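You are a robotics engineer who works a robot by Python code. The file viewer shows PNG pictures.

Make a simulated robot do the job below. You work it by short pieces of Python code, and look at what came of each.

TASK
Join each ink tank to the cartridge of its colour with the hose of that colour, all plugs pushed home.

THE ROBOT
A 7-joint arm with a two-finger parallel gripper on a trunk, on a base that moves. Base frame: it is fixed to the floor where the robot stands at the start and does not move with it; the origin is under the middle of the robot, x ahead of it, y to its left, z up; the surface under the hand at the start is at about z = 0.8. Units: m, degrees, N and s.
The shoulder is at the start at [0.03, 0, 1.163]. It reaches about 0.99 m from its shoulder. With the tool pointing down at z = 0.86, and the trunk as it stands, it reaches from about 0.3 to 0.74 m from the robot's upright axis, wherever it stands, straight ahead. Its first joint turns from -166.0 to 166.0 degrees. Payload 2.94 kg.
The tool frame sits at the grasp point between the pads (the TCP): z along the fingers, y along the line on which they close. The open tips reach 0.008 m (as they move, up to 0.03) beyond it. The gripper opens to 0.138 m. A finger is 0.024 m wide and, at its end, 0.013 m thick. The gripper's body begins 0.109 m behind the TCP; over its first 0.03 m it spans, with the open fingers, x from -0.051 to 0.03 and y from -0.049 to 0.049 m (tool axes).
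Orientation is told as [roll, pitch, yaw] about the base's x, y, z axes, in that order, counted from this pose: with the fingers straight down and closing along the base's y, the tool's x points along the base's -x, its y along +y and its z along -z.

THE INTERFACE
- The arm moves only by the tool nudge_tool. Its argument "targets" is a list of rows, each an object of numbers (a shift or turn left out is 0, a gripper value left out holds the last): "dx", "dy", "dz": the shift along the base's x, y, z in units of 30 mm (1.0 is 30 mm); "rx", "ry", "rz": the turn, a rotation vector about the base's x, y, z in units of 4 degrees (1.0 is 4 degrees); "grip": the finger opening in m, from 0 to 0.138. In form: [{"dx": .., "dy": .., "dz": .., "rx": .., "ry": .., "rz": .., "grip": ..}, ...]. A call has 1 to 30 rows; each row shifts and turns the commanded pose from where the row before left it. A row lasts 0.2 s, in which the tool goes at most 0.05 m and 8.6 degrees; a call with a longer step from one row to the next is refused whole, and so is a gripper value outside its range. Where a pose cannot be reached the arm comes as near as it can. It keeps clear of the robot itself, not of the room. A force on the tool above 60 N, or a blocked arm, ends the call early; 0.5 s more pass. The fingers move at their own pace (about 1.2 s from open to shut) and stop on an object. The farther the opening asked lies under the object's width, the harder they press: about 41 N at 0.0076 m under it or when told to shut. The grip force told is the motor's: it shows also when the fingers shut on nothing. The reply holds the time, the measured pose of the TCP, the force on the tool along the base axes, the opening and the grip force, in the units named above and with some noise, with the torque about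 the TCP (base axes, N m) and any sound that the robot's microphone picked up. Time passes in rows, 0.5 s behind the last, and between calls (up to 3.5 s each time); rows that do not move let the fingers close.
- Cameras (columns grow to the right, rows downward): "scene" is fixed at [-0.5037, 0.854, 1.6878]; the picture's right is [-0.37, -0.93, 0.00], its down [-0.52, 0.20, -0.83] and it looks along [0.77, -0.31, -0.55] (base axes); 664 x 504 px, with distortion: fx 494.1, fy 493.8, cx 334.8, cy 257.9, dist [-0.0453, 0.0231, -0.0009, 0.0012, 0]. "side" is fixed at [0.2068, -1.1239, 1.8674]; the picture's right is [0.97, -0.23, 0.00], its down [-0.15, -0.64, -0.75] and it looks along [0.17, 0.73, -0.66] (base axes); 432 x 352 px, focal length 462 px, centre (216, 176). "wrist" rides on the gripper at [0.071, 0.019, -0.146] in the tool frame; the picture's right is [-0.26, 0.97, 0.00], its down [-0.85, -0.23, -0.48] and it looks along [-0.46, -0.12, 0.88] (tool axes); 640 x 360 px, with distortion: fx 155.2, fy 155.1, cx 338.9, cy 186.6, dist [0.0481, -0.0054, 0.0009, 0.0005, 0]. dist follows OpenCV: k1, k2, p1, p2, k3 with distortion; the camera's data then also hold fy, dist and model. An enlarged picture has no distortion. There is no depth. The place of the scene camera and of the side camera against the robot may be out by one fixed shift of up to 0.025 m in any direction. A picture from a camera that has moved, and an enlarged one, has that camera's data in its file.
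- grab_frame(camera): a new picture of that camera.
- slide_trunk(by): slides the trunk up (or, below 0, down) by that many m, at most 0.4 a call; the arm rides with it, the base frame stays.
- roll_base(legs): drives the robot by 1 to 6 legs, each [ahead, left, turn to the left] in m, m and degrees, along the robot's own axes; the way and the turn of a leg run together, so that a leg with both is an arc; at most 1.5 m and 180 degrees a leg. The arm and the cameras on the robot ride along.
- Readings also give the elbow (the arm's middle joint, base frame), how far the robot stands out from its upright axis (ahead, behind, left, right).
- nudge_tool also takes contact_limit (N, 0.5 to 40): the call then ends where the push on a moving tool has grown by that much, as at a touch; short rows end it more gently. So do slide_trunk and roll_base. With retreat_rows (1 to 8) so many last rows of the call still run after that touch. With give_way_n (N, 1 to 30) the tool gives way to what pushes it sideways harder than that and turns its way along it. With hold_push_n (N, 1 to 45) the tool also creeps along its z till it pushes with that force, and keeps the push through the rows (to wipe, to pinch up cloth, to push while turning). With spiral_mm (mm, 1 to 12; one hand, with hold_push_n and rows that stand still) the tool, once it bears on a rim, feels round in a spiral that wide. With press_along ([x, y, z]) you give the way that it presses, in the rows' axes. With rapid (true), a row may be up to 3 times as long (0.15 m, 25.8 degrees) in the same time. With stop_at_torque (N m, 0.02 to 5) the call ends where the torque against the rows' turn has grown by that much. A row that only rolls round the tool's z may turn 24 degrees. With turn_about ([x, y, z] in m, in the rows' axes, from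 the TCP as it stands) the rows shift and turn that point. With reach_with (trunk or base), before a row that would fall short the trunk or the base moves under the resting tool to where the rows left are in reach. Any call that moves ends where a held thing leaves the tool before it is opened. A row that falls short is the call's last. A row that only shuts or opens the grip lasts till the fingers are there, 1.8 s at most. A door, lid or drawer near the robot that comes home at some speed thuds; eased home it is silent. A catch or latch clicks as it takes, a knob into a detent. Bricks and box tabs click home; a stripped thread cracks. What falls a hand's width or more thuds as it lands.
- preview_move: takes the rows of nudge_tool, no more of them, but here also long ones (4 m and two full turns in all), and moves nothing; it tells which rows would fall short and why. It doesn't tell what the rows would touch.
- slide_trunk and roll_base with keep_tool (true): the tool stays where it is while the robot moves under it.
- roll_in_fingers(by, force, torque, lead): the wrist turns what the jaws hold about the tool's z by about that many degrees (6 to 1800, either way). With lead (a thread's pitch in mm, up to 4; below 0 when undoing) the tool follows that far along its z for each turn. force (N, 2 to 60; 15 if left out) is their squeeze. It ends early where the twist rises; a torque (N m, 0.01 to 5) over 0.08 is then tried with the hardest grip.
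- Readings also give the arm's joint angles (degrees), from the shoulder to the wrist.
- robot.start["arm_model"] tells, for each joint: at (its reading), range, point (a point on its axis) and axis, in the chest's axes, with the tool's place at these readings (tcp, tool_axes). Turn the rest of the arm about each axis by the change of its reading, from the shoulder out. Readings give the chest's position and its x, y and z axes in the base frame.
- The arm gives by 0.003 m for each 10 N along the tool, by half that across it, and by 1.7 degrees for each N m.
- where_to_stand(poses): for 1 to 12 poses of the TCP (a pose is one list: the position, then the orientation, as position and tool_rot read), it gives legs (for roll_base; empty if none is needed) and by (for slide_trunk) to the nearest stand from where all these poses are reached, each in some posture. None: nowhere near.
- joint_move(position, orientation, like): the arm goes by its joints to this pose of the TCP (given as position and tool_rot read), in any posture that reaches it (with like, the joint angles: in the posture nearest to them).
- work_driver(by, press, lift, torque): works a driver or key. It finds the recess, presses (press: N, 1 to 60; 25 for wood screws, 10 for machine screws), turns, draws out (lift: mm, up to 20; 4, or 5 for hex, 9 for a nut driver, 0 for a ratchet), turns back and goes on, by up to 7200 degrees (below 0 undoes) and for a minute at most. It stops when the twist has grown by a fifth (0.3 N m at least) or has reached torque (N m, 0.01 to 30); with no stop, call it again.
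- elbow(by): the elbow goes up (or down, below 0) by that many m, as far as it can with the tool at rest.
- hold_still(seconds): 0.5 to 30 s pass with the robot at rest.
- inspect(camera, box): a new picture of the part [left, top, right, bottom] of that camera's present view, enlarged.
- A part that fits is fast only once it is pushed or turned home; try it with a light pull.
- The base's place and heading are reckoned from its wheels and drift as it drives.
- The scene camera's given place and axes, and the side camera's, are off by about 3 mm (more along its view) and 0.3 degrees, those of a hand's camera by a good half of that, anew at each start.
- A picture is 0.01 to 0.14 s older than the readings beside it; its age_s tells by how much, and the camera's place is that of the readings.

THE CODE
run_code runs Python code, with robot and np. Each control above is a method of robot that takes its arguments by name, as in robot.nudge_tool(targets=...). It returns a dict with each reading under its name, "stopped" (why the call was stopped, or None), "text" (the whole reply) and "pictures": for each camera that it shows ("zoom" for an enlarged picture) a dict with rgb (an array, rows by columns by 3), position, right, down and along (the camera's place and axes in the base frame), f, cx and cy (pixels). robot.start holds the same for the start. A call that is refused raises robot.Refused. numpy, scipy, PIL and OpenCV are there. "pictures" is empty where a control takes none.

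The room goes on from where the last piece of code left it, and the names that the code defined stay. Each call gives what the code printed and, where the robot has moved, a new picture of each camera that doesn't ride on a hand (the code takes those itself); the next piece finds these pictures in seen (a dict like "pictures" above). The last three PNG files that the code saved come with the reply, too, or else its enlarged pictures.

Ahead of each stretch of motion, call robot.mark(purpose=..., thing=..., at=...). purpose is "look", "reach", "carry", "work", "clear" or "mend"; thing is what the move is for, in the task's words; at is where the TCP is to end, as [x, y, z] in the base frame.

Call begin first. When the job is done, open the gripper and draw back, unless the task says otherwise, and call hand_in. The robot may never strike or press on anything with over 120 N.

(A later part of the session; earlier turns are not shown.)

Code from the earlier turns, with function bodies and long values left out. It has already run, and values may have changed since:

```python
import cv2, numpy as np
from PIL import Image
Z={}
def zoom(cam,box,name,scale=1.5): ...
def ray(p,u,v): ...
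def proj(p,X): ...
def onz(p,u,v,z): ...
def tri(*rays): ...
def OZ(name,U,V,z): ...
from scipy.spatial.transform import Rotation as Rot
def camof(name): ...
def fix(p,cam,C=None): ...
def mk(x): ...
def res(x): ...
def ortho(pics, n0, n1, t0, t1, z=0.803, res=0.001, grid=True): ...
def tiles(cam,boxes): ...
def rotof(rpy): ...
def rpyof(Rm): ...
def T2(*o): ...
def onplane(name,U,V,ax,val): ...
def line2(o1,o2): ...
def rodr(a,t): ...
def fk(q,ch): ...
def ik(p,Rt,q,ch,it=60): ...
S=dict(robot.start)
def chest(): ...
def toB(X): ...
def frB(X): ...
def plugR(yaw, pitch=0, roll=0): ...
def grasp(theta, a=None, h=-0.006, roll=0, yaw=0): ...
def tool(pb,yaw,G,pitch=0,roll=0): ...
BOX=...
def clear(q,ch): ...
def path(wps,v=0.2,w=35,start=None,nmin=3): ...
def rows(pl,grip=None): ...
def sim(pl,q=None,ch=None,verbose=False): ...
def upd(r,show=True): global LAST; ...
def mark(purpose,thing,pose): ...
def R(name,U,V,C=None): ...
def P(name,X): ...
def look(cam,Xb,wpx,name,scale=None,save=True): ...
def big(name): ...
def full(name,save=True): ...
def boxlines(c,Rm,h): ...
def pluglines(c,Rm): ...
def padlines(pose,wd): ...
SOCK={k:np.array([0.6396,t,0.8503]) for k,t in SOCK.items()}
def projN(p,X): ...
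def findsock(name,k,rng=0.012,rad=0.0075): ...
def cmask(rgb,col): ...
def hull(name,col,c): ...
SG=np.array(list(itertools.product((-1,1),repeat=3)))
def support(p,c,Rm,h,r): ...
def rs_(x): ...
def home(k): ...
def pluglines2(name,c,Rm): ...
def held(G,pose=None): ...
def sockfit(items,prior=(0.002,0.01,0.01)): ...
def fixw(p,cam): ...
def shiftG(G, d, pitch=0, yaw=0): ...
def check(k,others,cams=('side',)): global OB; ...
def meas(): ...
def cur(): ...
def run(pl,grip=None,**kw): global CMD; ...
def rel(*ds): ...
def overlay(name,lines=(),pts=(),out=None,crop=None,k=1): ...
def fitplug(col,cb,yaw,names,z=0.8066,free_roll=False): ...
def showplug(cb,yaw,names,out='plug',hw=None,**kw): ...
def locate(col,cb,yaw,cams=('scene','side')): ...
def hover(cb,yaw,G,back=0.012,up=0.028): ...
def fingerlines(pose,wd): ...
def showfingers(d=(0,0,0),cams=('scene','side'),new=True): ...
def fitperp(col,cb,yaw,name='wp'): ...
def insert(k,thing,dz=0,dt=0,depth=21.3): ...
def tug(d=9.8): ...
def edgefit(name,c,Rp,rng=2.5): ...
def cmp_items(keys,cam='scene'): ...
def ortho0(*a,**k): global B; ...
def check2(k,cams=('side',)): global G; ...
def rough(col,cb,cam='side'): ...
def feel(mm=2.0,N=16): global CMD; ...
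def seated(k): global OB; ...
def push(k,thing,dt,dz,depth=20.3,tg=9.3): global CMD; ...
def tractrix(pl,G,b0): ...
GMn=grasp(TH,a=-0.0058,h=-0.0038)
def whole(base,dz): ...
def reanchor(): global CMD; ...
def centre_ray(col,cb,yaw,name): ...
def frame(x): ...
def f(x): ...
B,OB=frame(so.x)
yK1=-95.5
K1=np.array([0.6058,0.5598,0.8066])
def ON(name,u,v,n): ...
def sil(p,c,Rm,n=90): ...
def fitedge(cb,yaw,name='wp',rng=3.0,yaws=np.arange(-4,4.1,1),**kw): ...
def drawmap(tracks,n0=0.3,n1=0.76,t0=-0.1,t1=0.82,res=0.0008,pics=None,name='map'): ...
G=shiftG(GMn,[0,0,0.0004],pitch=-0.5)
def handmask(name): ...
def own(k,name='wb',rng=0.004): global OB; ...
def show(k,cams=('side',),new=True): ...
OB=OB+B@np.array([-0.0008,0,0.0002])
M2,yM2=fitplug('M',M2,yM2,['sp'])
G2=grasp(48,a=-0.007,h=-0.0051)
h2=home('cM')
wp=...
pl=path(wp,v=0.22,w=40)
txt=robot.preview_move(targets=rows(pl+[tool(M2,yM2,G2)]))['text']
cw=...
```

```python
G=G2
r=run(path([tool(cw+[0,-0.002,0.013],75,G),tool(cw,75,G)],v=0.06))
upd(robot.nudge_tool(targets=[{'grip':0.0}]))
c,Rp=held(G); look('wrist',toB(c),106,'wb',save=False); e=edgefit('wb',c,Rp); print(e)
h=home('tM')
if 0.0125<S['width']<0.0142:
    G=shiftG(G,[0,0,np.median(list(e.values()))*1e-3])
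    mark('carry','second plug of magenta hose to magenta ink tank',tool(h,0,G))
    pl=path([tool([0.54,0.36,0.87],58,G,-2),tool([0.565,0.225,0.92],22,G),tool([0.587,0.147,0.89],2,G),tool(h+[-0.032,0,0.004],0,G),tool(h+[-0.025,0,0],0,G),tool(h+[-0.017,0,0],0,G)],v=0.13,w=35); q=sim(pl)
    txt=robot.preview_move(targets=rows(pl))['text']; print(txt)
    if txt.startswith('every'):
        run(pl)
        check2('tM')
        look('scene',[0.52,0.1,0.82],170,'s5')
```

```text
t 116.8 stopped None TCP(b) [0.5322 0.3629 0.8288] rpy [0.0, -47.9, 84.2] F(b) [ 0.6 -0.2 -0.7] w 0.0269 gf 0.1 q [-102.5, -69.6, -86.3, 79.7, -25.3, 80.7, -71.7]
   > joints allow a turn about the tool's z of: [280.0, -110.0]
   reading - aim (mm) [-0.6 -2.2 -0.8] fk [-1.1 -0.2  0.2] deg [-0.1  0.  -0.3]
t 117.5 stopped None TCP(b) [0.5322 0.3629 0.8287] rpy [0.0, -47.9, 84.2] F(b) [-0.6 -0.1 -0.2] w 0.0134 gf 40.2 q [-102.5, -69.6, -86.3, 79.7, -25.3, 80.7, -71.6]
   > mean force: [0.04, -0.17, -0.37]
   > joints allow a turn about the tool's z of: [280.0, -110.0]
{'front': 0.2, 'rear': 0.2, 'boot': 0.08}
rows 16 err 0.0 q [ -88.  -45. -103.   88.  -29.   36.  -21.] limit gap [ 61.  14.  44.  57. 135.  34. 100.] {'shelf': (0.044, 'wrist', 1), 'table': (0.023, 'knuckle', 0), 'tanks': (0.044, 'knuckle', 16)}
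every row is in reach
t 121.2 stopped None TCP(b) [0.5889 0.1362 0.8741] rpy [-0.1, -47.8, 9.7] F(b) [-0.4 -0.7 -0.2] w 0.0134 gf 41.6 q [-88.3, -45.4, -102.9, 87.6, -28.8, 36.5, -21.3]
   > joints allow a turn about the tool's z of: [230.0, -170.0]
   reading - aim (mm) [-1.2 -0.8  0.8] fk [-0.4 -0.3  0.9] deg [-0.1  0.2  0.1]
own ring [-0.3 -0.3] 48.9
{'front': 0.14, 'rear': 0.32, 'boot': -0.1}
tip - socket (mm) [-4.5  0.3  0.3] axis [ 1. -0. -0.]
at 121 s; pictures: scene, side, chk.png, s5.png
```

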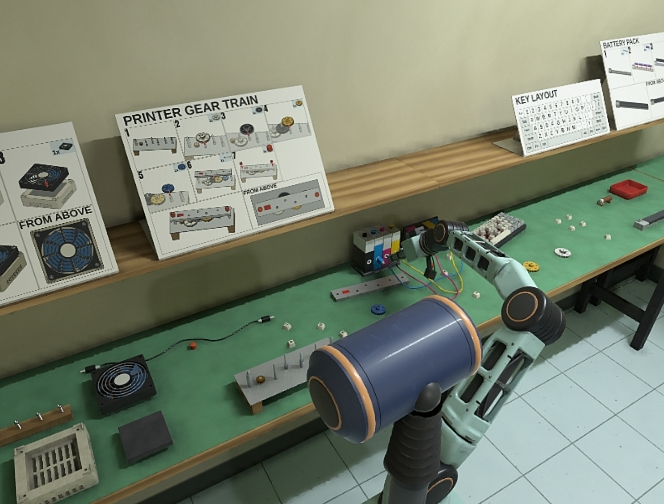

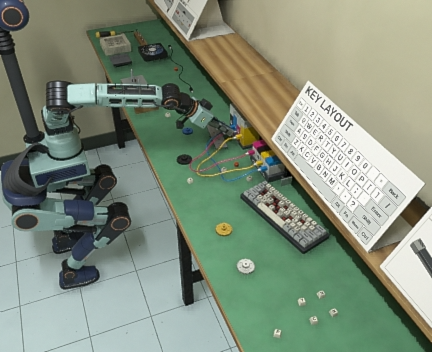

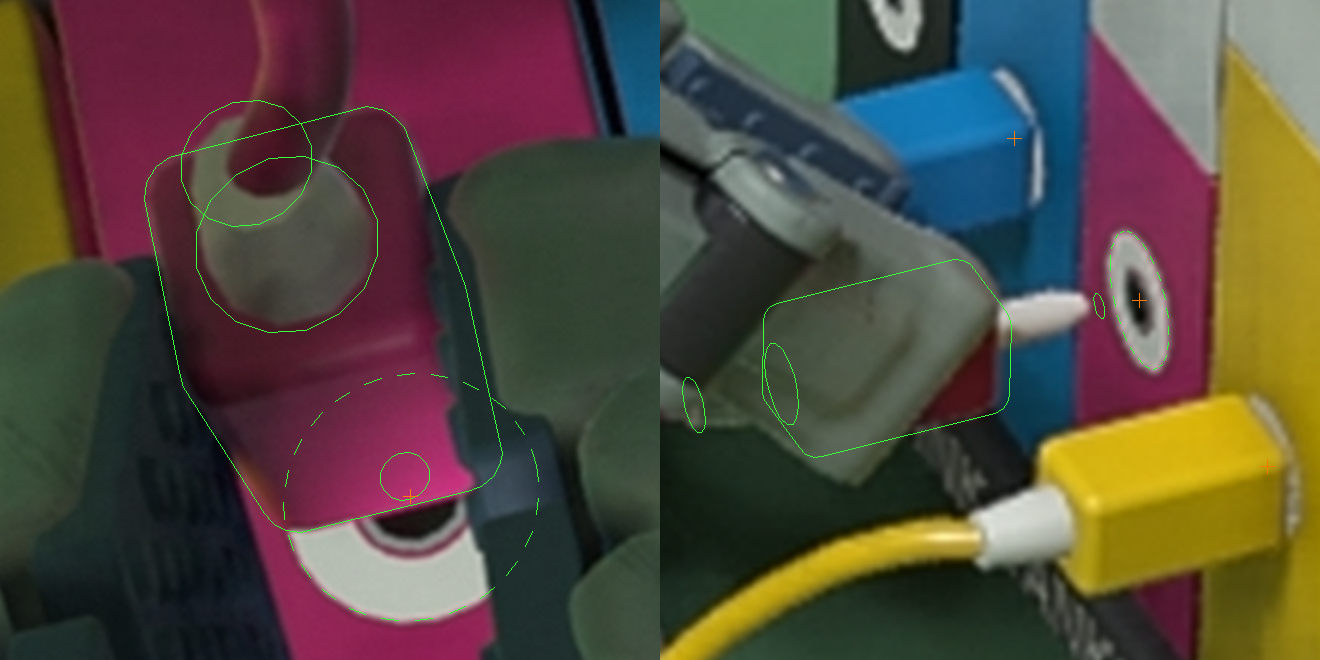

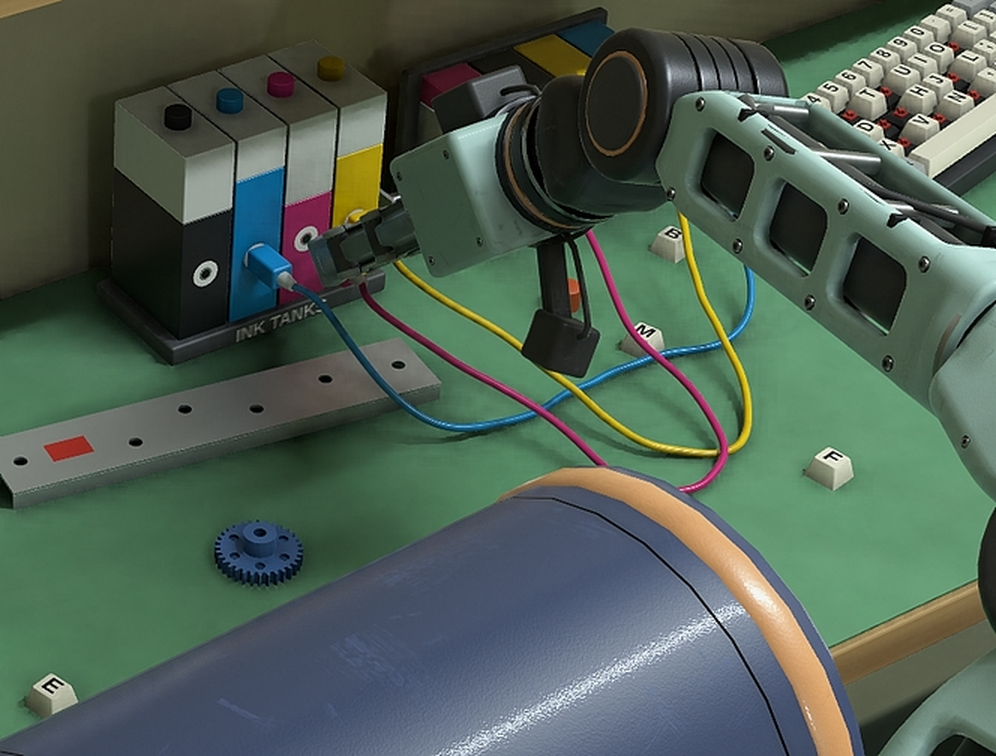

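```python
OB=OB+B@np.array([0.0013,0,-0.0004])
r=push('tM','magenta hose plug into magenta ink tank',-0.2,-0.4)
show('tM',('side','scene'))
```

```text
t 122.7 stopped None TCP(b) [0.5974 0.1368 0.8745] rpy [-0.1, -47.5, 9.6] F(b) [-2.6 -1.2 -0.8] w 0.0134 gf 40.5 q [-90.5, -45.8, -104.1, 85.8, -29.3, 37.0, -20.7]
   > joints allow a turn about the tool's z of: [230.0, -170.0]
   reading - aim (mm) [-1.7 -0.3  0.9] fk [-1.3 -1.   0.4] deg [-0.1  0.5 -0. ]
t 123.9 stopped None TCP(b) [0.6069 0.1371 0.8732] rpy [0.1, -46.9, 9.4] F(b) [-17.8   2.8   1.8] w 0.0134 gf 41.0 q [-93.1, -46.3, -105.5, 83.3, -29.7, 38.3, -20.2]
   > joints allow a turn about the tool's z of: [230.0, -170.0]
   > heard: snap
   reading - aim (mm) [-8.  -0.  -0.4] fk [-8.6 -1.3  1.1] deg [ 0.1  1.1 -0.1]
[-0.01, 0.28, -0.03]
t 124.6 stopped None TCP(b) [0.6066 0.1371 0.8727] rpy [-0.3, -47.6, 9.6] F(b) [ 1.8 -2.7 -2. ] w 0.0134 gf 40.6 q [-92.1, -46.1, -104.9, 84.6, -29.7, 36.9, -20.3]
   > joints allow a turn about the tool's z of: [230.0, -170.0]
   reading - aim (mm) [ 1.   0.  -0.9] fk [1.9 0.3 0.8] deg [-0.2  0.4 -0.2]
tip - socket (mm) [11.   0.1  0.3] axis [ 1. -0. -0.]
at 125 s; pictures: scene, side, chk.png
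```

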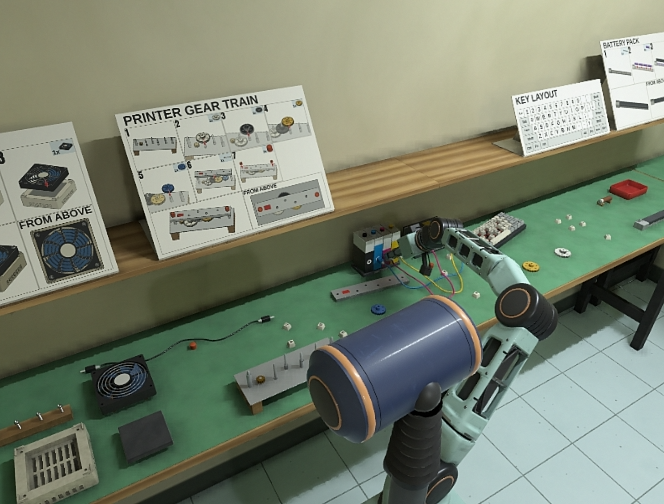

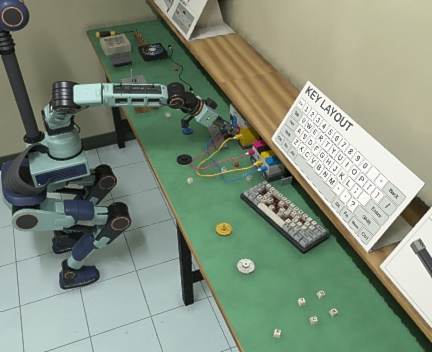

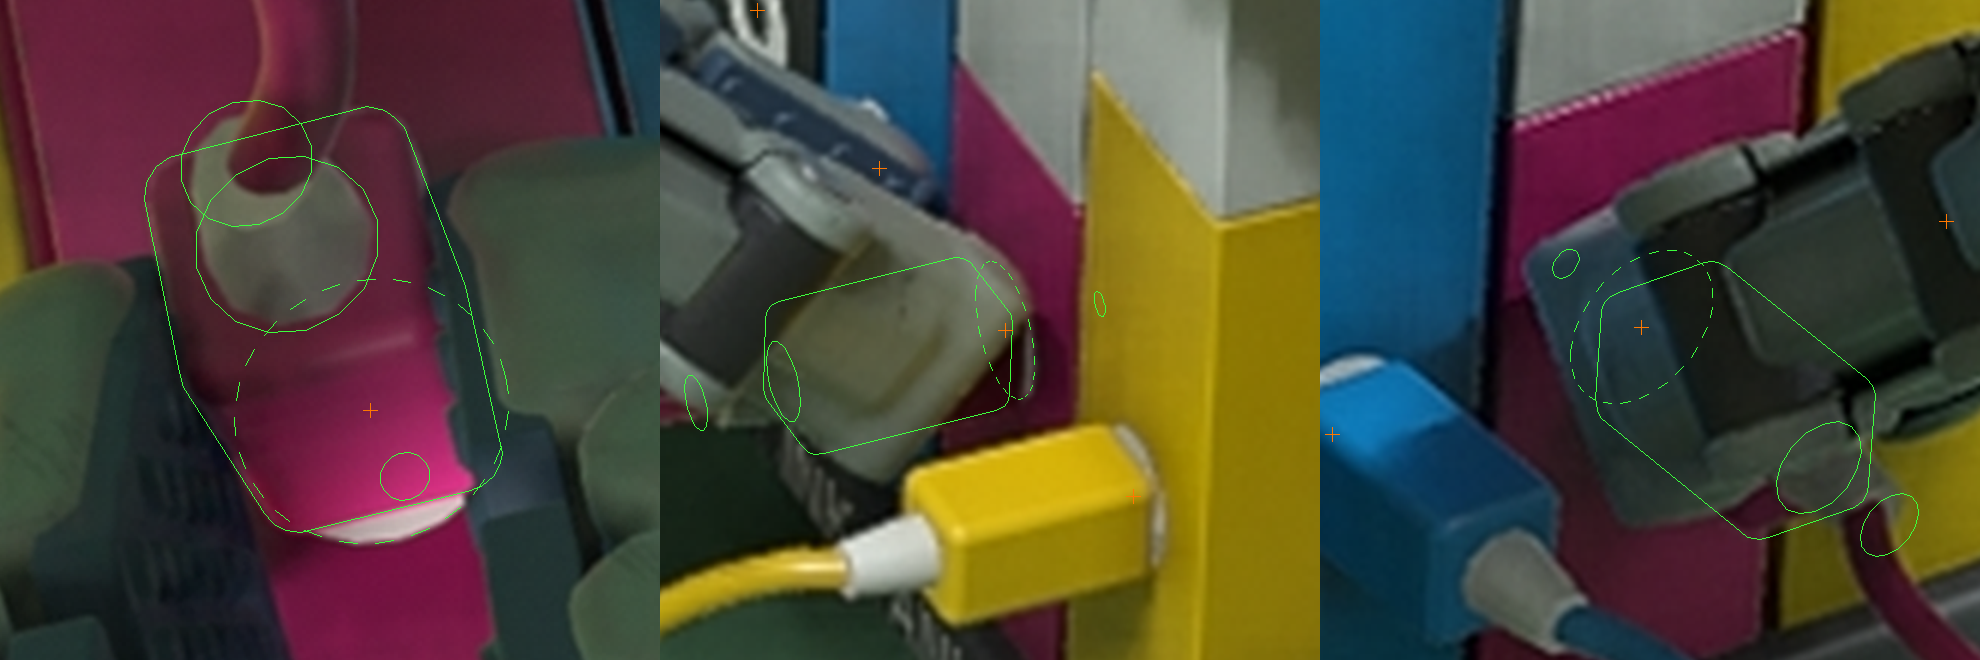

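```python
GK=grasp(54,a=-0.0058,h=-0.005,roll=0,yaw=3); GKn=grasp(54,a=-0.0058,h=-0.005)
h=home('tM')
for n1,t1,z1,y1,p1 in [(0.585,0.45,0.90,0,0),(0.585,0.45,0.90,-15,0),(0.585,0.40,0.90,-25,0),(0.60,0.45,0.885,10,0),(0.62,0.45,0.87,0,0),(0.585,0.45,0.90,0,6),(0.585,0.5,0.90,15,6)]:
    print('---',n1,t1,z1,y1,p1)
    pl=path([tool(h+[-0.024,0,0.03],0,G2),tool([0.585,0.25,0.90],y1/3,G2),tool([n1,t1,z1],y1,GKn,p1)],v=0.22,w=40); q=sim(pl)
    pl2=path([tool([0.605,0.535,0.875],-32,GKn,-5),tool([0.606,0.56,0.85],-68,GKn,-9),tool(K1+[0,0.006,0.022],yK1,GK,-4),tool(K1,yK1,GK)],start=pl[-1],v=0.18,w=35); q=sim(pl2,q)
```

```text
--- 0.585 0.45 0.9 0 0
rows 11 err 0.0 q [-48. -12. -50. 121. -20.  13.  11.] limit gap [ 72.  38.  42.  26. 134.  75. 150.] {'shelf': (0.055, 'conn', 5), 'tanks': (0.029, 'knuckle', 0), 'feed': (0.043, 'cam', 11)}
rows 17 err 0.0 q [-24.  55.   7.  45. -52. 109. 118.] limit gap [116.  62.  97.  24.  89.   3.  54.] {'shelf': (0.045, 'wrist', 15), 'table': (0.02, 'knuckle', 17), 'feed': (0.007, 'cam', 6)}
--- 0.585 0.45 0.9 -15 0
rows 11 err 0.0 q [-26.  -7. -21. 121. -54.  21.  62.] limit gap [ 72.  38.  42.  26. 110.  75. 110.] {'shelf': (0.055, 'conn', 5), 'tanks': (0.029, 'knuckle', 0), 'feed': (0.043, 'cam', 11)}
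rows 15 err 0.0 q [-29.  55.  -5.  45. -44. 106. 115.] limit gap [128.  62. 126.  26.  91.   6.  57.] {'shelf': (0.045, 'wrist', 13), 'table': (0.02, 'knuckle', 15), 'feed': (0.006, 'cam', 4)}
--- 0.585 0.4 0.9 -25 0
rows 10 err 0.0 q [-31.  -5. -29. 118. -60.  27.  72.] limit gap [ 72.  38.  42.  29. 104.  75. 100.] {'shelf': (0.055, 'conn', 5), 'tanks': (0.029, 'knuckle', 0), 'feed': (0.043, 'cam', 10)}
rows 16 err 0.0 q [-33.  55. -14.  45. -37. 104. 113.] limit gap [120.  61. 118.  28.  92.   8.  59.] {'shelf': (0.044, 'wrist', 14), 'table': (0.02, 'knuckle', 16), 'feed': (0.007, 'cam', 5)}
--- 0.6 0.45 0.885 10 0
rows 11 err 0.0 q [-76. -21. -77. 119. -18.  14.  -5.] limit gap [ 72.  38.  42.  28. 134.  75. 150.] {'shelf': (0.055, 'conn', 5), 'tanks': (0.029, 'knuckle', 0), 'feed': (0.03, 'cam', 11)}
rows 18 err 0.0 q [-25.  55.   4.  45. -50. 108. 117.] limit gap [88. 62. 70. 24. 88.  4. 55.] {'shelf': (0.045, 'wrist', 16), 'table': (0.02, 'knuckle', 18), 'feed': (0.006, 'cam', 7)}
--- 0.62 0.45 0.87 0 0
rows 11 err 0.0 q [-83.  -8. -86. 119. -15.   8.   6.] limit gap [ 72.  38.  42.  28. 134.  75. 150.] {'shelf': (0.053, 'conn', 6), 'tanks': (0.029, 'knuckle', 0), 'feed': (0.013, 'cam', 11)}
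rows 17 err 0.0 q [-37.  57. -27.  45. -28. 102. 109.] limit gap [81. 60. 61. 26. 88. 10. 63.] {'shelf': (0.044, 'wrist', 15), 'table': (0.02, 'knuckle', 17), 'feed': (0.004, 'cam', 5)}
--- 0.585 0.45 0.9 0 6
rows 11 err 0.0 q [-59. -12. -59. 115. -18.  23.   9.] limit gap [ 72.  38.  42.  32. 134.  75. 150.] {'shelf': (0.054, 'conn', 11), 'tanks': (0.029, 'knuckle', 0)}
rows 17 err 0.0 q [-32.  55. -13.  45. -38. 104. 113.] limit gap [105.  61.  88.  27.  91.   8.  59.] {'shelf': (0.044, 'wrist', 15), 'table': (0.02, 'knuckle', 17), 'feed': (0.006, 'cam', 6)}
--- 0.585 0.5 0.9 15 6
rows 12 err 0.0 q [-77. -20. -72. 114. -16.  26.  -6.] limit gap [ 72.  38.  42.  33. 134.  75. 150.] {'shelf': (0.052, 'conn', 12), 'tanks': (0.029, 'knuckle', 0)}
rows 19 err 0.0 q [-31.  55. -10.  45. -40. 105. 114.] limit gap [87. 61. 75. 26. 90.  7. 58.] {'shelf': (0.044, 'wrist', 17), 'table': (0.02, 'knuckle', 19), 'feed': (0.006, 'cam', 8)}
at 125 s; pictures: none, as the robot has not moved
```

```python
for a,b in zip([(895,578),(809,612),(726,664),(638,673),(577,728)],[(436,559),(425,529),(390,498),(398,468),(361,449)]):
    X,e=T2(('s_mag',)+a,('d_far',)+b); print(toB(X),np.round(e,4))
print(toB(T2(('s_blk',809,489),('d_far',347,401))[0]),toB(T2(('s_mag',873,582),('d_far',529,625))[0]))
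BOX['feed']=([0.325,0.455,0.8],[0.435,0.715,0.83]); BOX['pins']=([0.365,0.465,0.8],[0.395,0.695,0.875])
wp=[tool(h+[-0.024,0,0.03],0,G2),tool([0.585,0.25,0.90],-6,G2),tool([0.595,0.42,0.895],-26,GKn),tool([0.607,0.535,0.87],-48,GKn,-5),tool([0.606,0.562,0.848],-72,GKn,-8),tool(K1+[0,0.006,0.022],yK1,GK,-4)]
pl=path(wp,v=0.2,w=35); q=sim(pl,verbose=True)
txt=robot.preview_move(targets=rows(pl+[tool(K1,yK1,GK)]))['text']; print(txt)
```

```text
[0.3786 0.4846 0.8861] [0.0007 0.0007]
[0.3825 0.5251 0.8834] [0.0001 0.0001]
[0.3728 0.5697 0.8836] [0.0002 0.0002]
[0.387  0.6034 0.8838] [0.0001 0.0001]
[0.3722 0.6378 0.8828] [0.0001 0.0001]
[0.3788 0.6965 0.8862] [0.4276 0.4681 0.8374]
0 [ -92.  -46. -105.   85.  -30.   37.  -20.] 0.0
1 [ -90.  -46. -103.   85.  -29.   38.  -21.] 0.0
2 [ -87.  -44. -100.   86.  -27.   40.  -22.] 0.0
3 [-82. -39. -97.  92. -25.  37. -18.] 0.0
4 [-79. -33. -95.  98. -24.  33. -12.] 0.0
5 [-77. -26. -92. 104. -22.  29.  -7.] 0.0
6 [-73. -18. -88. 108. -19.  25.  -0.] 0.0
7 [-63. -10. -77. 113. -16.  20.   7.] 0.0
8 [-44.  -6. -53. 116. -32.  19.  32.] 0.0
9 [-36.  -4. -37. 117. -53.  24.  62.] 0.0
10 [-37.  -2. -30. 116. -63.  32.  81.] 0.0
11 [-40.   3. -26. 114. -66.  41.  92.] 0.0
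12 [-44.  10. -23. 109. -65.  50. 100.] 0.0
13 [-46.  17. -22. 102. -62.  58. 105.] 0.0
14 [-47.  23. -21.  96. -58.  65. 108.] 0.0
15 [-47.  29. -21.  88. -54.  72. 110.] 0.0
16 [-46.  35. -21.  80. -51.  79. 110.] 0.0
17 [-45.  41. -22.  72. -47.  85. 110.] 0.0
18 [-43.  46. -22.  63. -43.  92. 110.] 0.0
19 [-39.  52. -22.  52. -39. 100. 109.] 0.0
20 [-37.  56. -22.  43. -37. 105. 108.] 0.0
21 [-35.  59. -22.  39. -36. 108. 108.] 0.0
rows 21 err 0.0 q [-35.  59. -22.  39. -36. 108. 108.] limit gap [72. 38. 42. 30. 98.  7. 62.] {'shelf': (0.038, 'wrist', 15), 'table': (0.039, 'knuckle', 21), 'tanks': (0.029, 'knuckle', 0), 'card2': (0.055, 'wrist', 15), 'pins': (0.055, 'cam', 10)}
every row is in reach
at 125 s; pictures: scene, side
```

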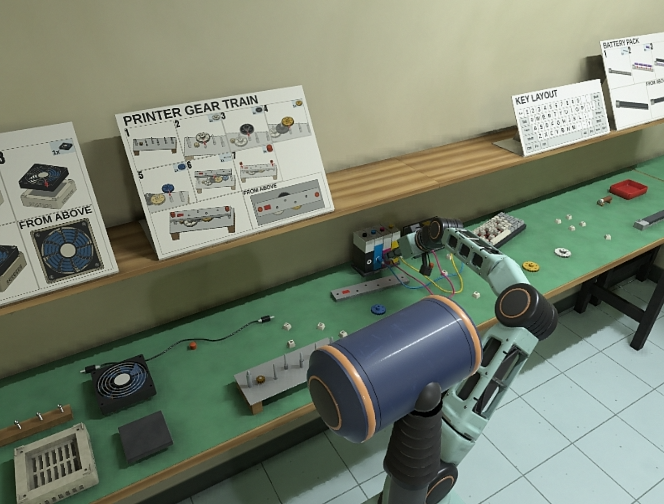

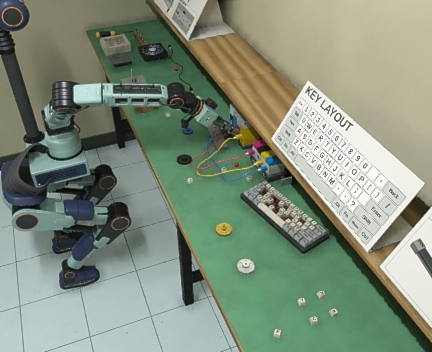

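```python
BOX['feed']=([0.325,0.465,0.8],[0.43,0.72,0.84]); BOX['pins']=([0.365,0.478,0.8],[0.392,0.70,0.888])
def rows(pl,grip=None):
    out=[]
    for (a,A),(b,Bm) in zip(pl[:-1],pl[1:]):
        d=(b-a)/0.03; r=np.degrees(Rot.from_matrix(Bm@A.T).as_rotvec())/4
        out.append(dict(zip(['dx','dy','dz','rx','ry','rz'],map(float,np.r_[d,r]))))
    if isinstance(grip,tuple): out[grip[0]]['grip']=grip[1]
    elif grip is not None: out[0]['grip']=grip
    return out
mark('clear','magenta hose plug',wp[0])
upd(robot.nudge_tool(targets=[{'grip':0.020}]))
mark('reach','black hose plug',tool(K1,yK1,GK))
run(pl,(4,0.026)); print(toB(S['elbow']),{b:v for b,v in clear(S['joint angles'],chest()).items() if v[0]<0.06})
look('wrist',K1,106,'wp',save=False); look('side',K1,72,'dp',scale=2,save=False)
cw,yw=fitedge(K1,yK1,rng=4)
showplug(cw,yw,['wp','dp']); look('side',[0.53,0.06,0.83],110,'d9')
```

```text
t 125.3 stopped None TCP(b) [0.6038 0.1375 0.8726] rpy [-0.3, -47.7, 9.6] F(b) [ 0.1  0.3 -0.2] w 0.0198 gf 0.1 q [-91.7, -46.0, -104.7, 85.1, -29.7, 36.7, -20.3]
   > mean force: [0.9, -0.5, 0.04]
   > joints allow a turn about the tool's z of: [230.0, -170.0]
t 130.3 stopped None TCP(b) [0.6049 0.5904 0.8474] rpy [-0.6, -57.7, -82.6] F(b) [-0.9  0.5  0.1] w 0.0258 gf 0.1 q [-35.1, 58.5, -20.5, 38.5, -36.1, 108.3, 108.2]
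   > joints allow a turn about the tool's z of: [70.0, -280.0]
   reading - aim (mm) [-2.   0.9 -1.3] fk [-1.3  0.8  0.1] deg [ 0.3  0.1 -0.1]
[0.2937 0.6757 0.9933] {'shelf': (0.043, 'wrist'), 'table': (0.04, 'knuckle'), 'pins': (0.045, 'elbow')}
shift mm [ 2.3 -0.2 -0.2] dyaw -1.0 score 1.36
at 130 s; pictures: scene, side, plug.png, d9.png
```

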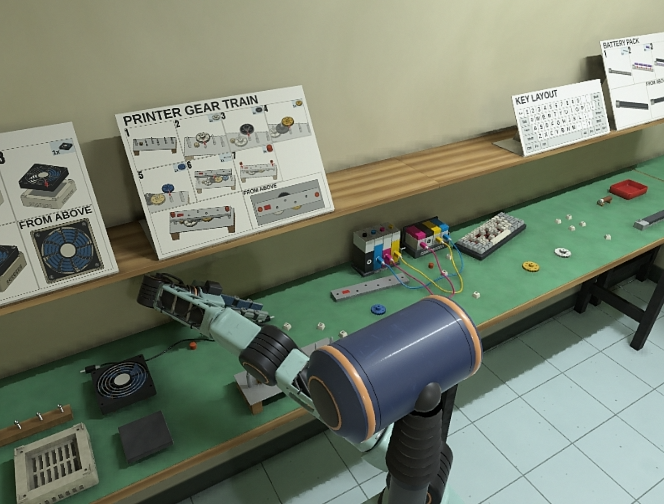

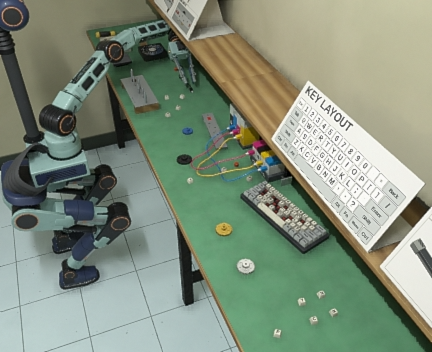

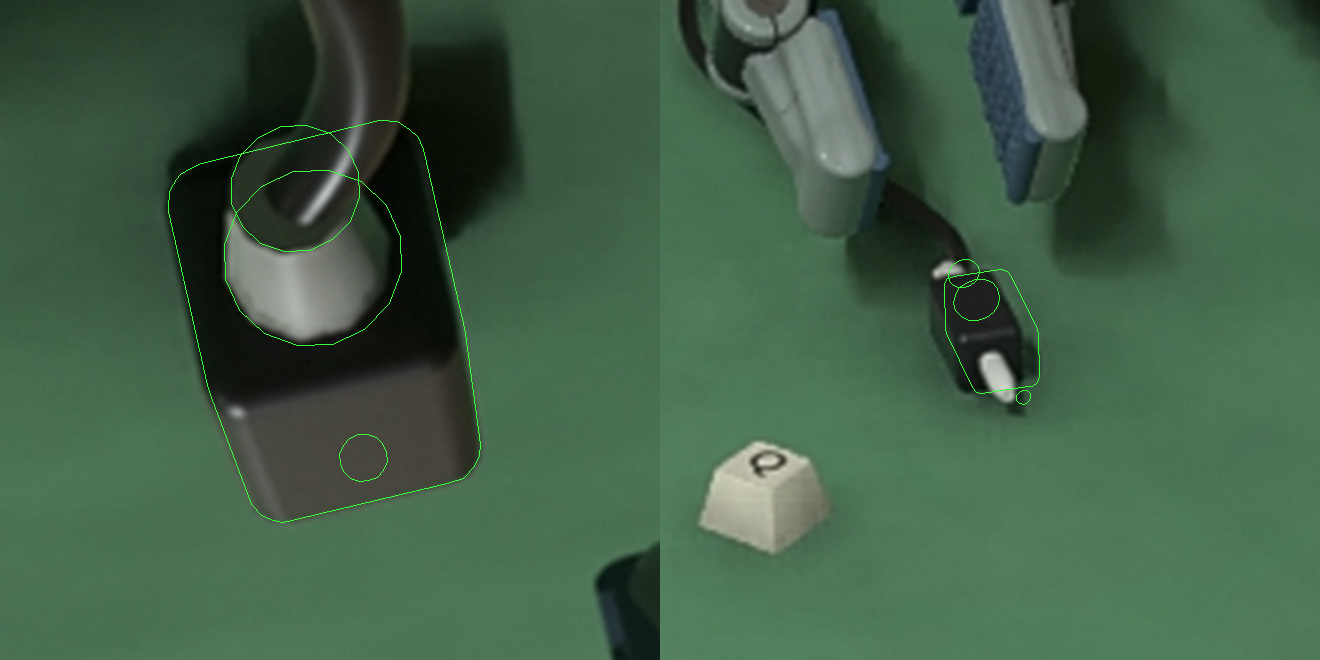

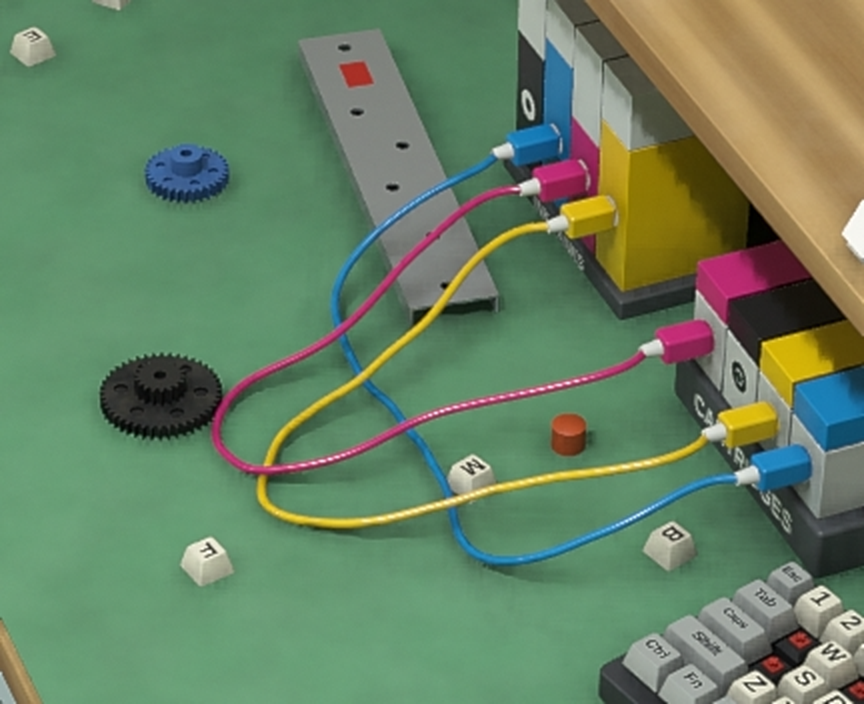

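```python
yw=-96
pl=path([tool(cw+[0,0.003,0.013],yw,GK,-2),tool(cw,yw,GK)],v=0.05,w=15); sim(pl)
r=run(pl)
upd(robot.nudge_tool(targets=[{'grip':0.0}]))
G=GKn
show('cK',('side',)); print(edgefit('wb',*held(G)))
h2=home('cK')
wp0=[tool([0.645,0.562,0.865],-85,G,-12),tool([0.685,0.52,0.92],-80,G,-25),tool([0.685,0.42,0.945],-79,G,-29),tool([0.665,0.31,0.955],-79,G,-30)]
wpA=[tool([0.595,0.235,0.962],-78,G,-29),tool([0.515,0.18,0.977],-74,G,-29),tool([0.42,0.17,1.01],-69,G,-24),tool([0.36,0.14,1.05],-64,G,-16)]
wpB=[tool([0.48,0.09,1.015],-42,G,-7),tool([0.565,-0.005,0.935],-12,G,-1),tool(h2+[-0.036,0,0.012],0,G),tool(h2+[-0.025,0,0],0,G),tool(h2,0,G)]
pl0=path(wp0,v=0.13,w=30); q=sim(pl0); plA=path(wpA,start=pl0[-1],v=0.14,w=30); q=sim(plA,q); plB=path(wpB,start=plA[-1],v=0.14,w=30); sim(plB,q)
tr=tractrix(pl0+plA+plB,G,[0.651,0.984]); print(tr[len(pl0)+len(plA)-1],tr[-1])
drawmap([(tr,(255,255,0)),([toB(held(G,p)[0])[:2] for p in pl0+plA+plB],(255,0,0))],t1=1.05,res=0.0009)
print(robot.preview_move(targets=rows(pl0))['text'])
```

```text
rows 5 err 0.0 q [-34.  57. -19.  43. -34. 104. 111.] limit gap [129.  59. 126.  36. 128.   7.  61.] {'shelf': (0.044, 'wrist', 0), 'table': (0.02, 'knuckle', 5), 'pins': (0.044, 'elbow', 0)}
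t 131.6 stopped None TCP(b) [0.607  0.5818 0.8293] rpy [0.0, -54.0, -83.4] F(b) [-1.3 -0.3 -0.5] w 0.0258 gf 0.0 q [-33.9, 56.8, -19.4, 42.6, -33.6, 104.4, 110.7]
   > joints allow a turn about the tool's z of: [70.0, -290.0]
   reading - aim (mm) [-2.3  0.1  1.1] fk [-0.4  0.1  0.9] deg [ 0.  -0.   0.1]
t 132.4 stopped None TCP(b) [0.607  0.5818 0.8293] rpy [0.0, -54.0, -83.4] F(b) [-0.   0.4 -0.3] w 0.0133 gf 40.7 q [-33.9, 56.8, -19.4, 42.7, -33.6, 104.4, 110.7]
   > mean force: [0.15, 0.42, -0.08]
   > joints allow a turn about the tool's z of: [70.0, -290.0]
tip - socket (mm) [-32.8  566.31 -43.86] axis [-0.0523 -0.9986  0.    ]
{'front': -0.04, 'rear': 2.24, 'boot': -0.22}
rows 16 err 0.0 q [-32.  44. -37.  72. -63.  72. 107.] limit gap [129.  53. 110.  26. 101.   8.  61.] {'shelf': (0.038, 'fore', 15), 'wall': (0.018, 'knuckle', 8), 'table': (0.02, 'knuckle', 0), 'card2': (0.055, 'fore', 15), 'feed': (0.037, 'elbow', 5), 'pins': (0.007, 'elbow', 5)}
rows 16 err 0.0 q [-41. -38. -39. 122. -92.  74.  85.] limit gap [119.  46.  96.  20.  66.  41.  49.] {'shelf': (0.03, 'wrist', 5), 'wall': (0.043, 'knuckle', 0), 'card2': (0.047, 'wrist', 5)}
rows 17 err 0.0 q [-99. -78. -74.  50. -65.  62. -31.] limit gap [65.  5. 73. 25. 72. 41. 87.] {'cart': (0.03, 'knuckle', 17)}
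[0.533, 0.391] [0.532, 0.333]
every row is in reach
at 132 s; pictures: scene, side, chk.png, map.png
```

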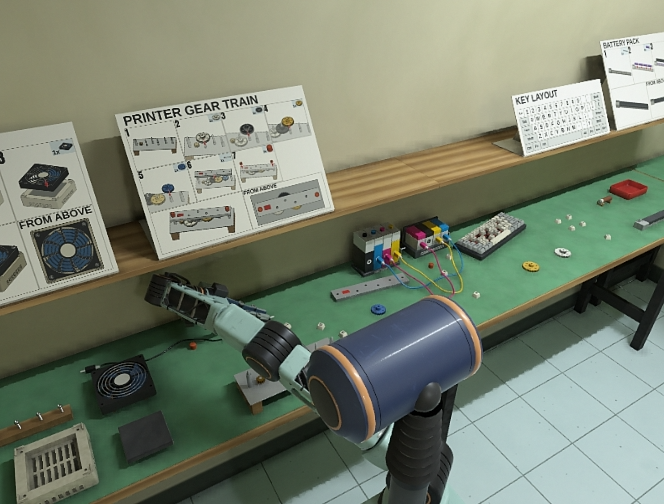

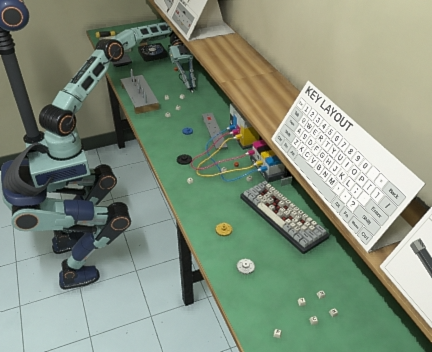

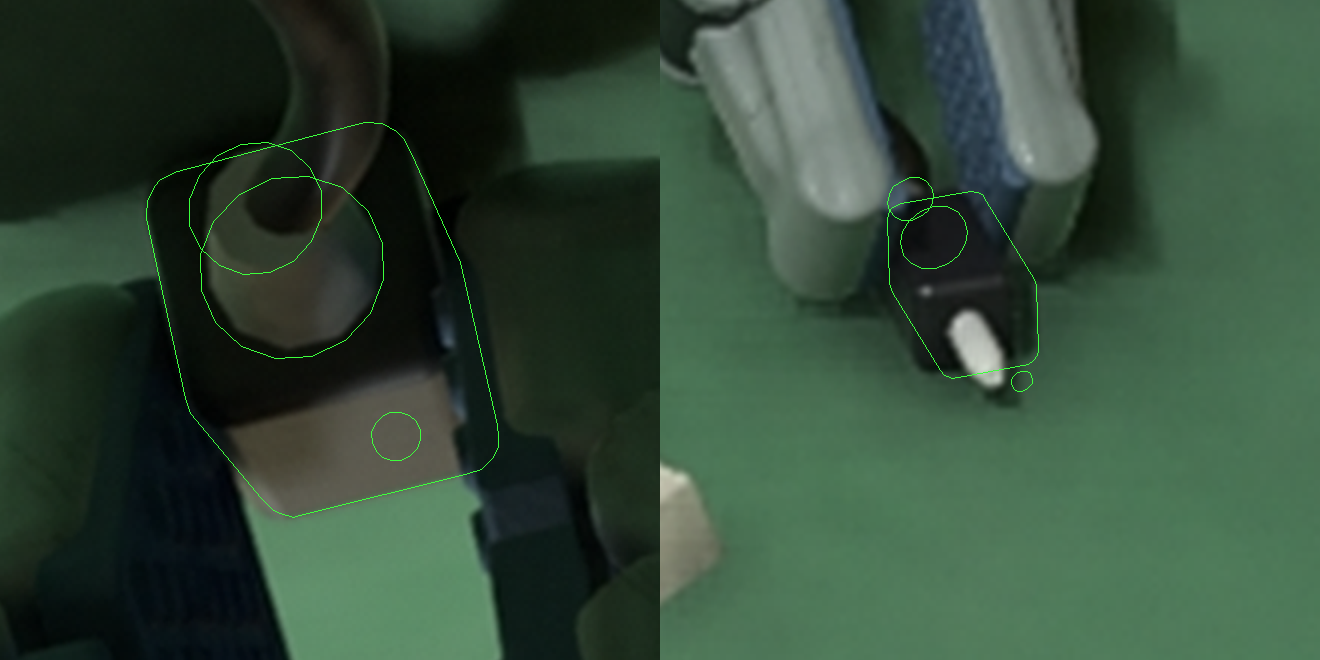

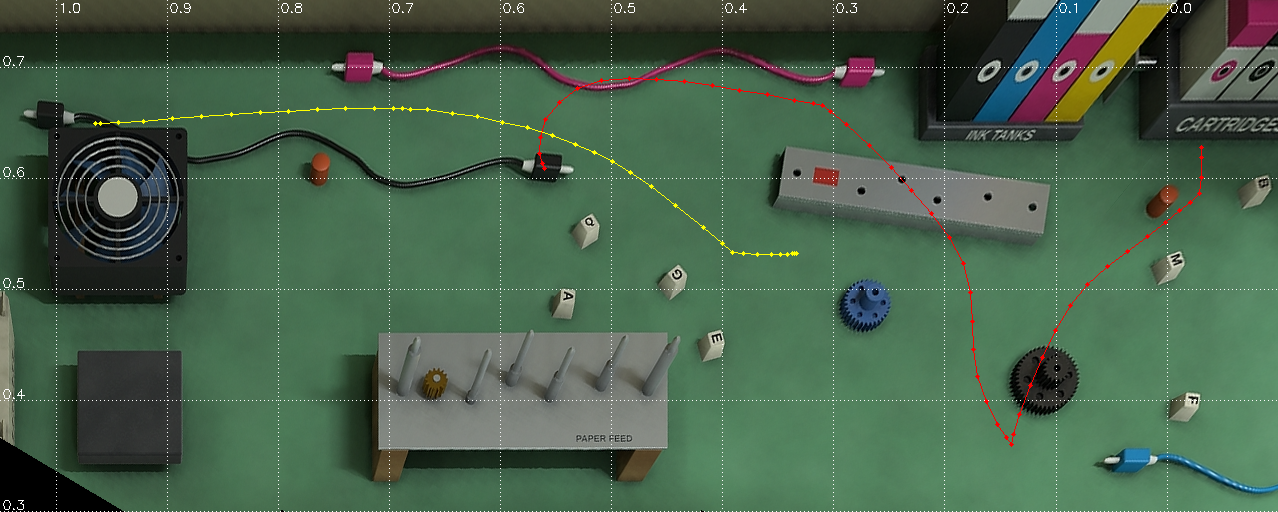

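```python
wp0=[tool([0.638,0.556,0.862],-80,G,-10),tool([0.678,0.505,0.915],-72,G,-21),tool([0.682,0.41,0.942],-74,G,-27),tool([0.662,0.31,0.955],-77,G,-29)]
pl0=path(wp0+wpA[:2],v=0.14,w=30); q=sim(pl0); txt=robot.preview_move(targets=rows(pl0))['text']; print(txt)
qq=S['joint angles']; mn=1
for p_,R_ in pl0:
    qq,_=ik(p_,R_,qq,chest()); c_=clear(qq,chest()); mn=min(mn,c_['pins'][0],c_['shelf'][0],c_['wall'][0])
if txt.startswith('every') and mn>0.02:
    mark('carry','black hose plug to black cartridge',tool(h2,0,G))
    run(pl0); print(toB(S['elbow']))
    look('scene',[0.58,0.55,0.83],200,'s9'); look('side',[0.55,0.4,0.85],100,'d9')
```

```text
rows 22 err 0.0 q [-37.  14. -47. 113. -89.  60. 123.] limit gap [124.  61. 100.  34.  75.  11.  49.] {'shelf': (0.03, 'wrist', 18), 'wall': (0.027, 'knuckle', 9), 'table': (0.02, 'knuckle', 0), 'card2': (0.047, 'wrist', 18), 'pins': (0.053, 'elbow', 0)}
every row is in reach
t 137.1 stopped None TCP(b) [0.5047 0.2084 0.9851] rpy [-0.3, -82.9, -64.5] F(b) [ 0.5  0.1 -0.6] w 0.0133 gf 41.1 q [-36.7, 13.9, -46.5, 112.8, -89.2, 60.1, 122.9]
   > joints allow a turn about the tool's z of: [50.0, -290.0]
   reading - aim (mm) [-2.1 -0.4 -0.1] fk [-0.5  0.2  0.7] deg [ 0.1  0.1 -0.3]
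[0.1272 0.5438 1.1775]
at 137 s; pictures: scene, side, s9.png, d9.png
```

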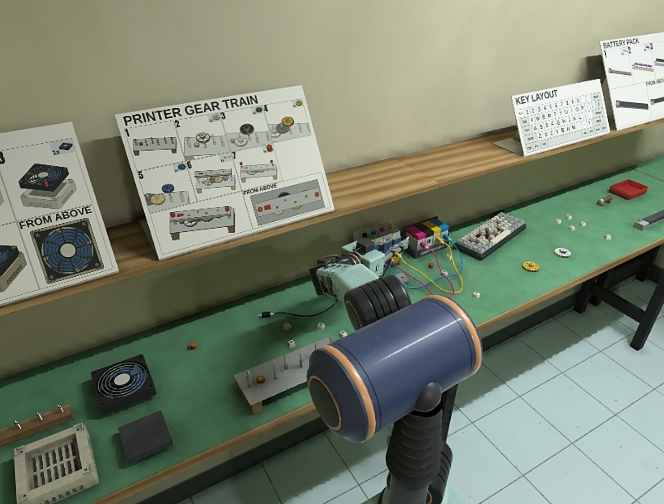

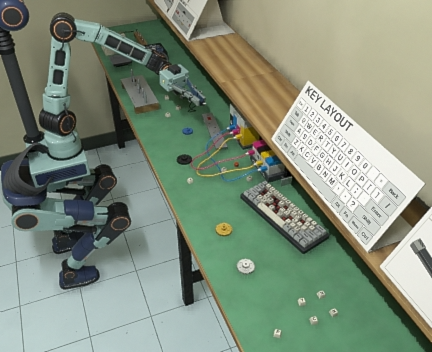

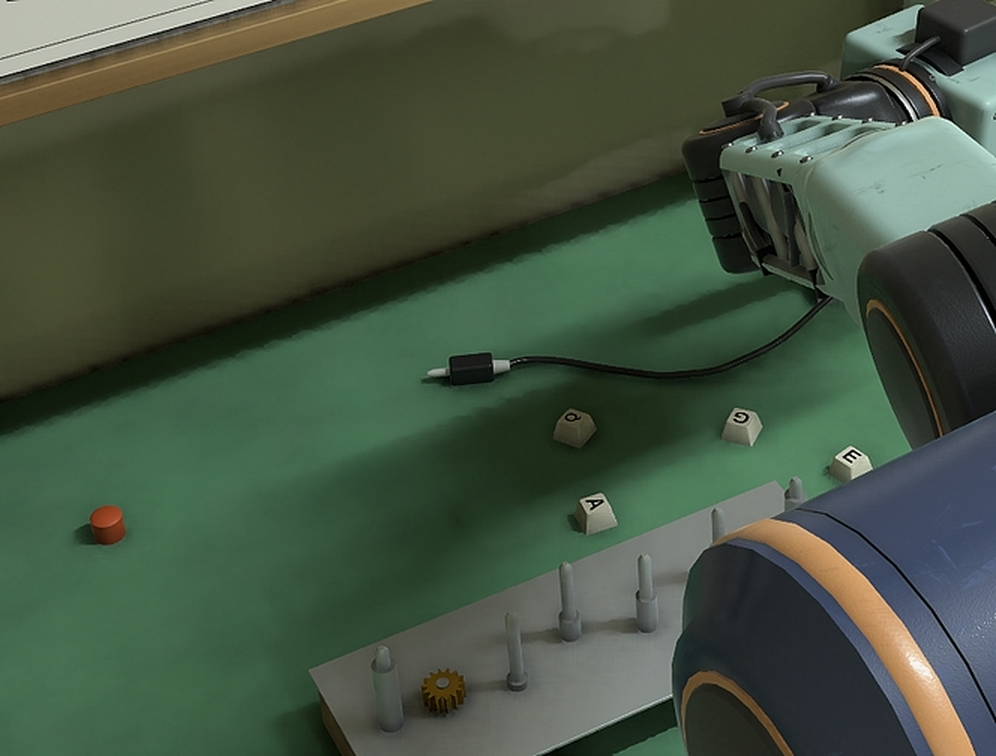

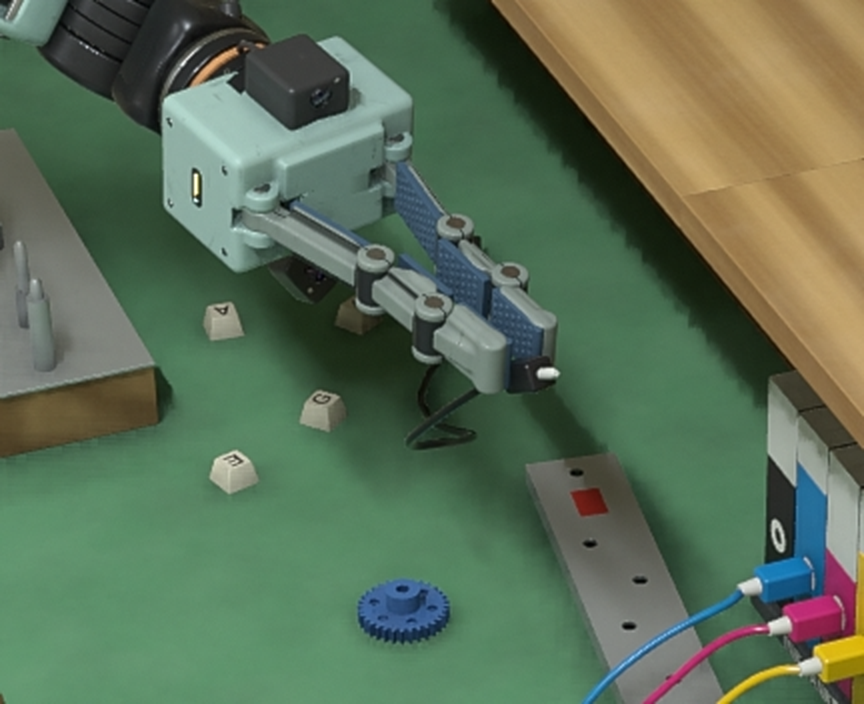

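```python
b=toB(OZ('s9',509,365,0.8066+OB[2])); print(b,tractrix(pl0,G,[0.651,0.984])[-1])
print('trough',toB(T2(('s9',690,374),('d9',423,400))[0]))
G=shiftG(GKn,[0,0,-0.0001])
wpB=[tool([0.44,0.155,1.012],-66,G,-22),tool([0.415,0.10,1.03],-55,G,-14),tool([0.49,0.035,0.995],-34,G,-6),tool([0.568,-0.018,0.925],-9,G,-1),tool(h2+[-0.038,0,0.016],0,G),tool(h2+[-0.026,0,0],0,G),tool(h2-[0.0175,0,0],0,G)]
plB=path(wpB,v=0.14,w=30); q=sim(plB)
tr=tractrix(plB,G,b[:2]); print(tr[::2])
print(robot.preview_move(targets=rows(plB+[tool(h2+[0.01,0,0],0,G)]))['text'])
drawmap([(tr,(255,255,0)),([toB(held(G,p)[0])[:2] for p in plB],(255,0,0))])
```

```text
[0.6145 0.5326 0.8066] [0.626, 0.527]
trough [0.5591 0.4464 0.7999]
rows 20 err 0.0 q [-95. -77. -77.  55. -60.  60. -31.] limit gap [69.  7. 70. 24. 67. 52. 49.] {'cart': (0.047, 'knuckle', 20)}
[[0.614, 0.531], [0.608, 0.517], [0.587, 0.474], [0.556, 0.42], [0.536, 0.383], [0.533, 0.375], [0.531, 0.364], [0.53, 0.35], [0.53, 0.339], [0.53, 0.335], [0.53, 0.335]]
every row is in reach
at 137 s; pictures: scene, side, map.png
```

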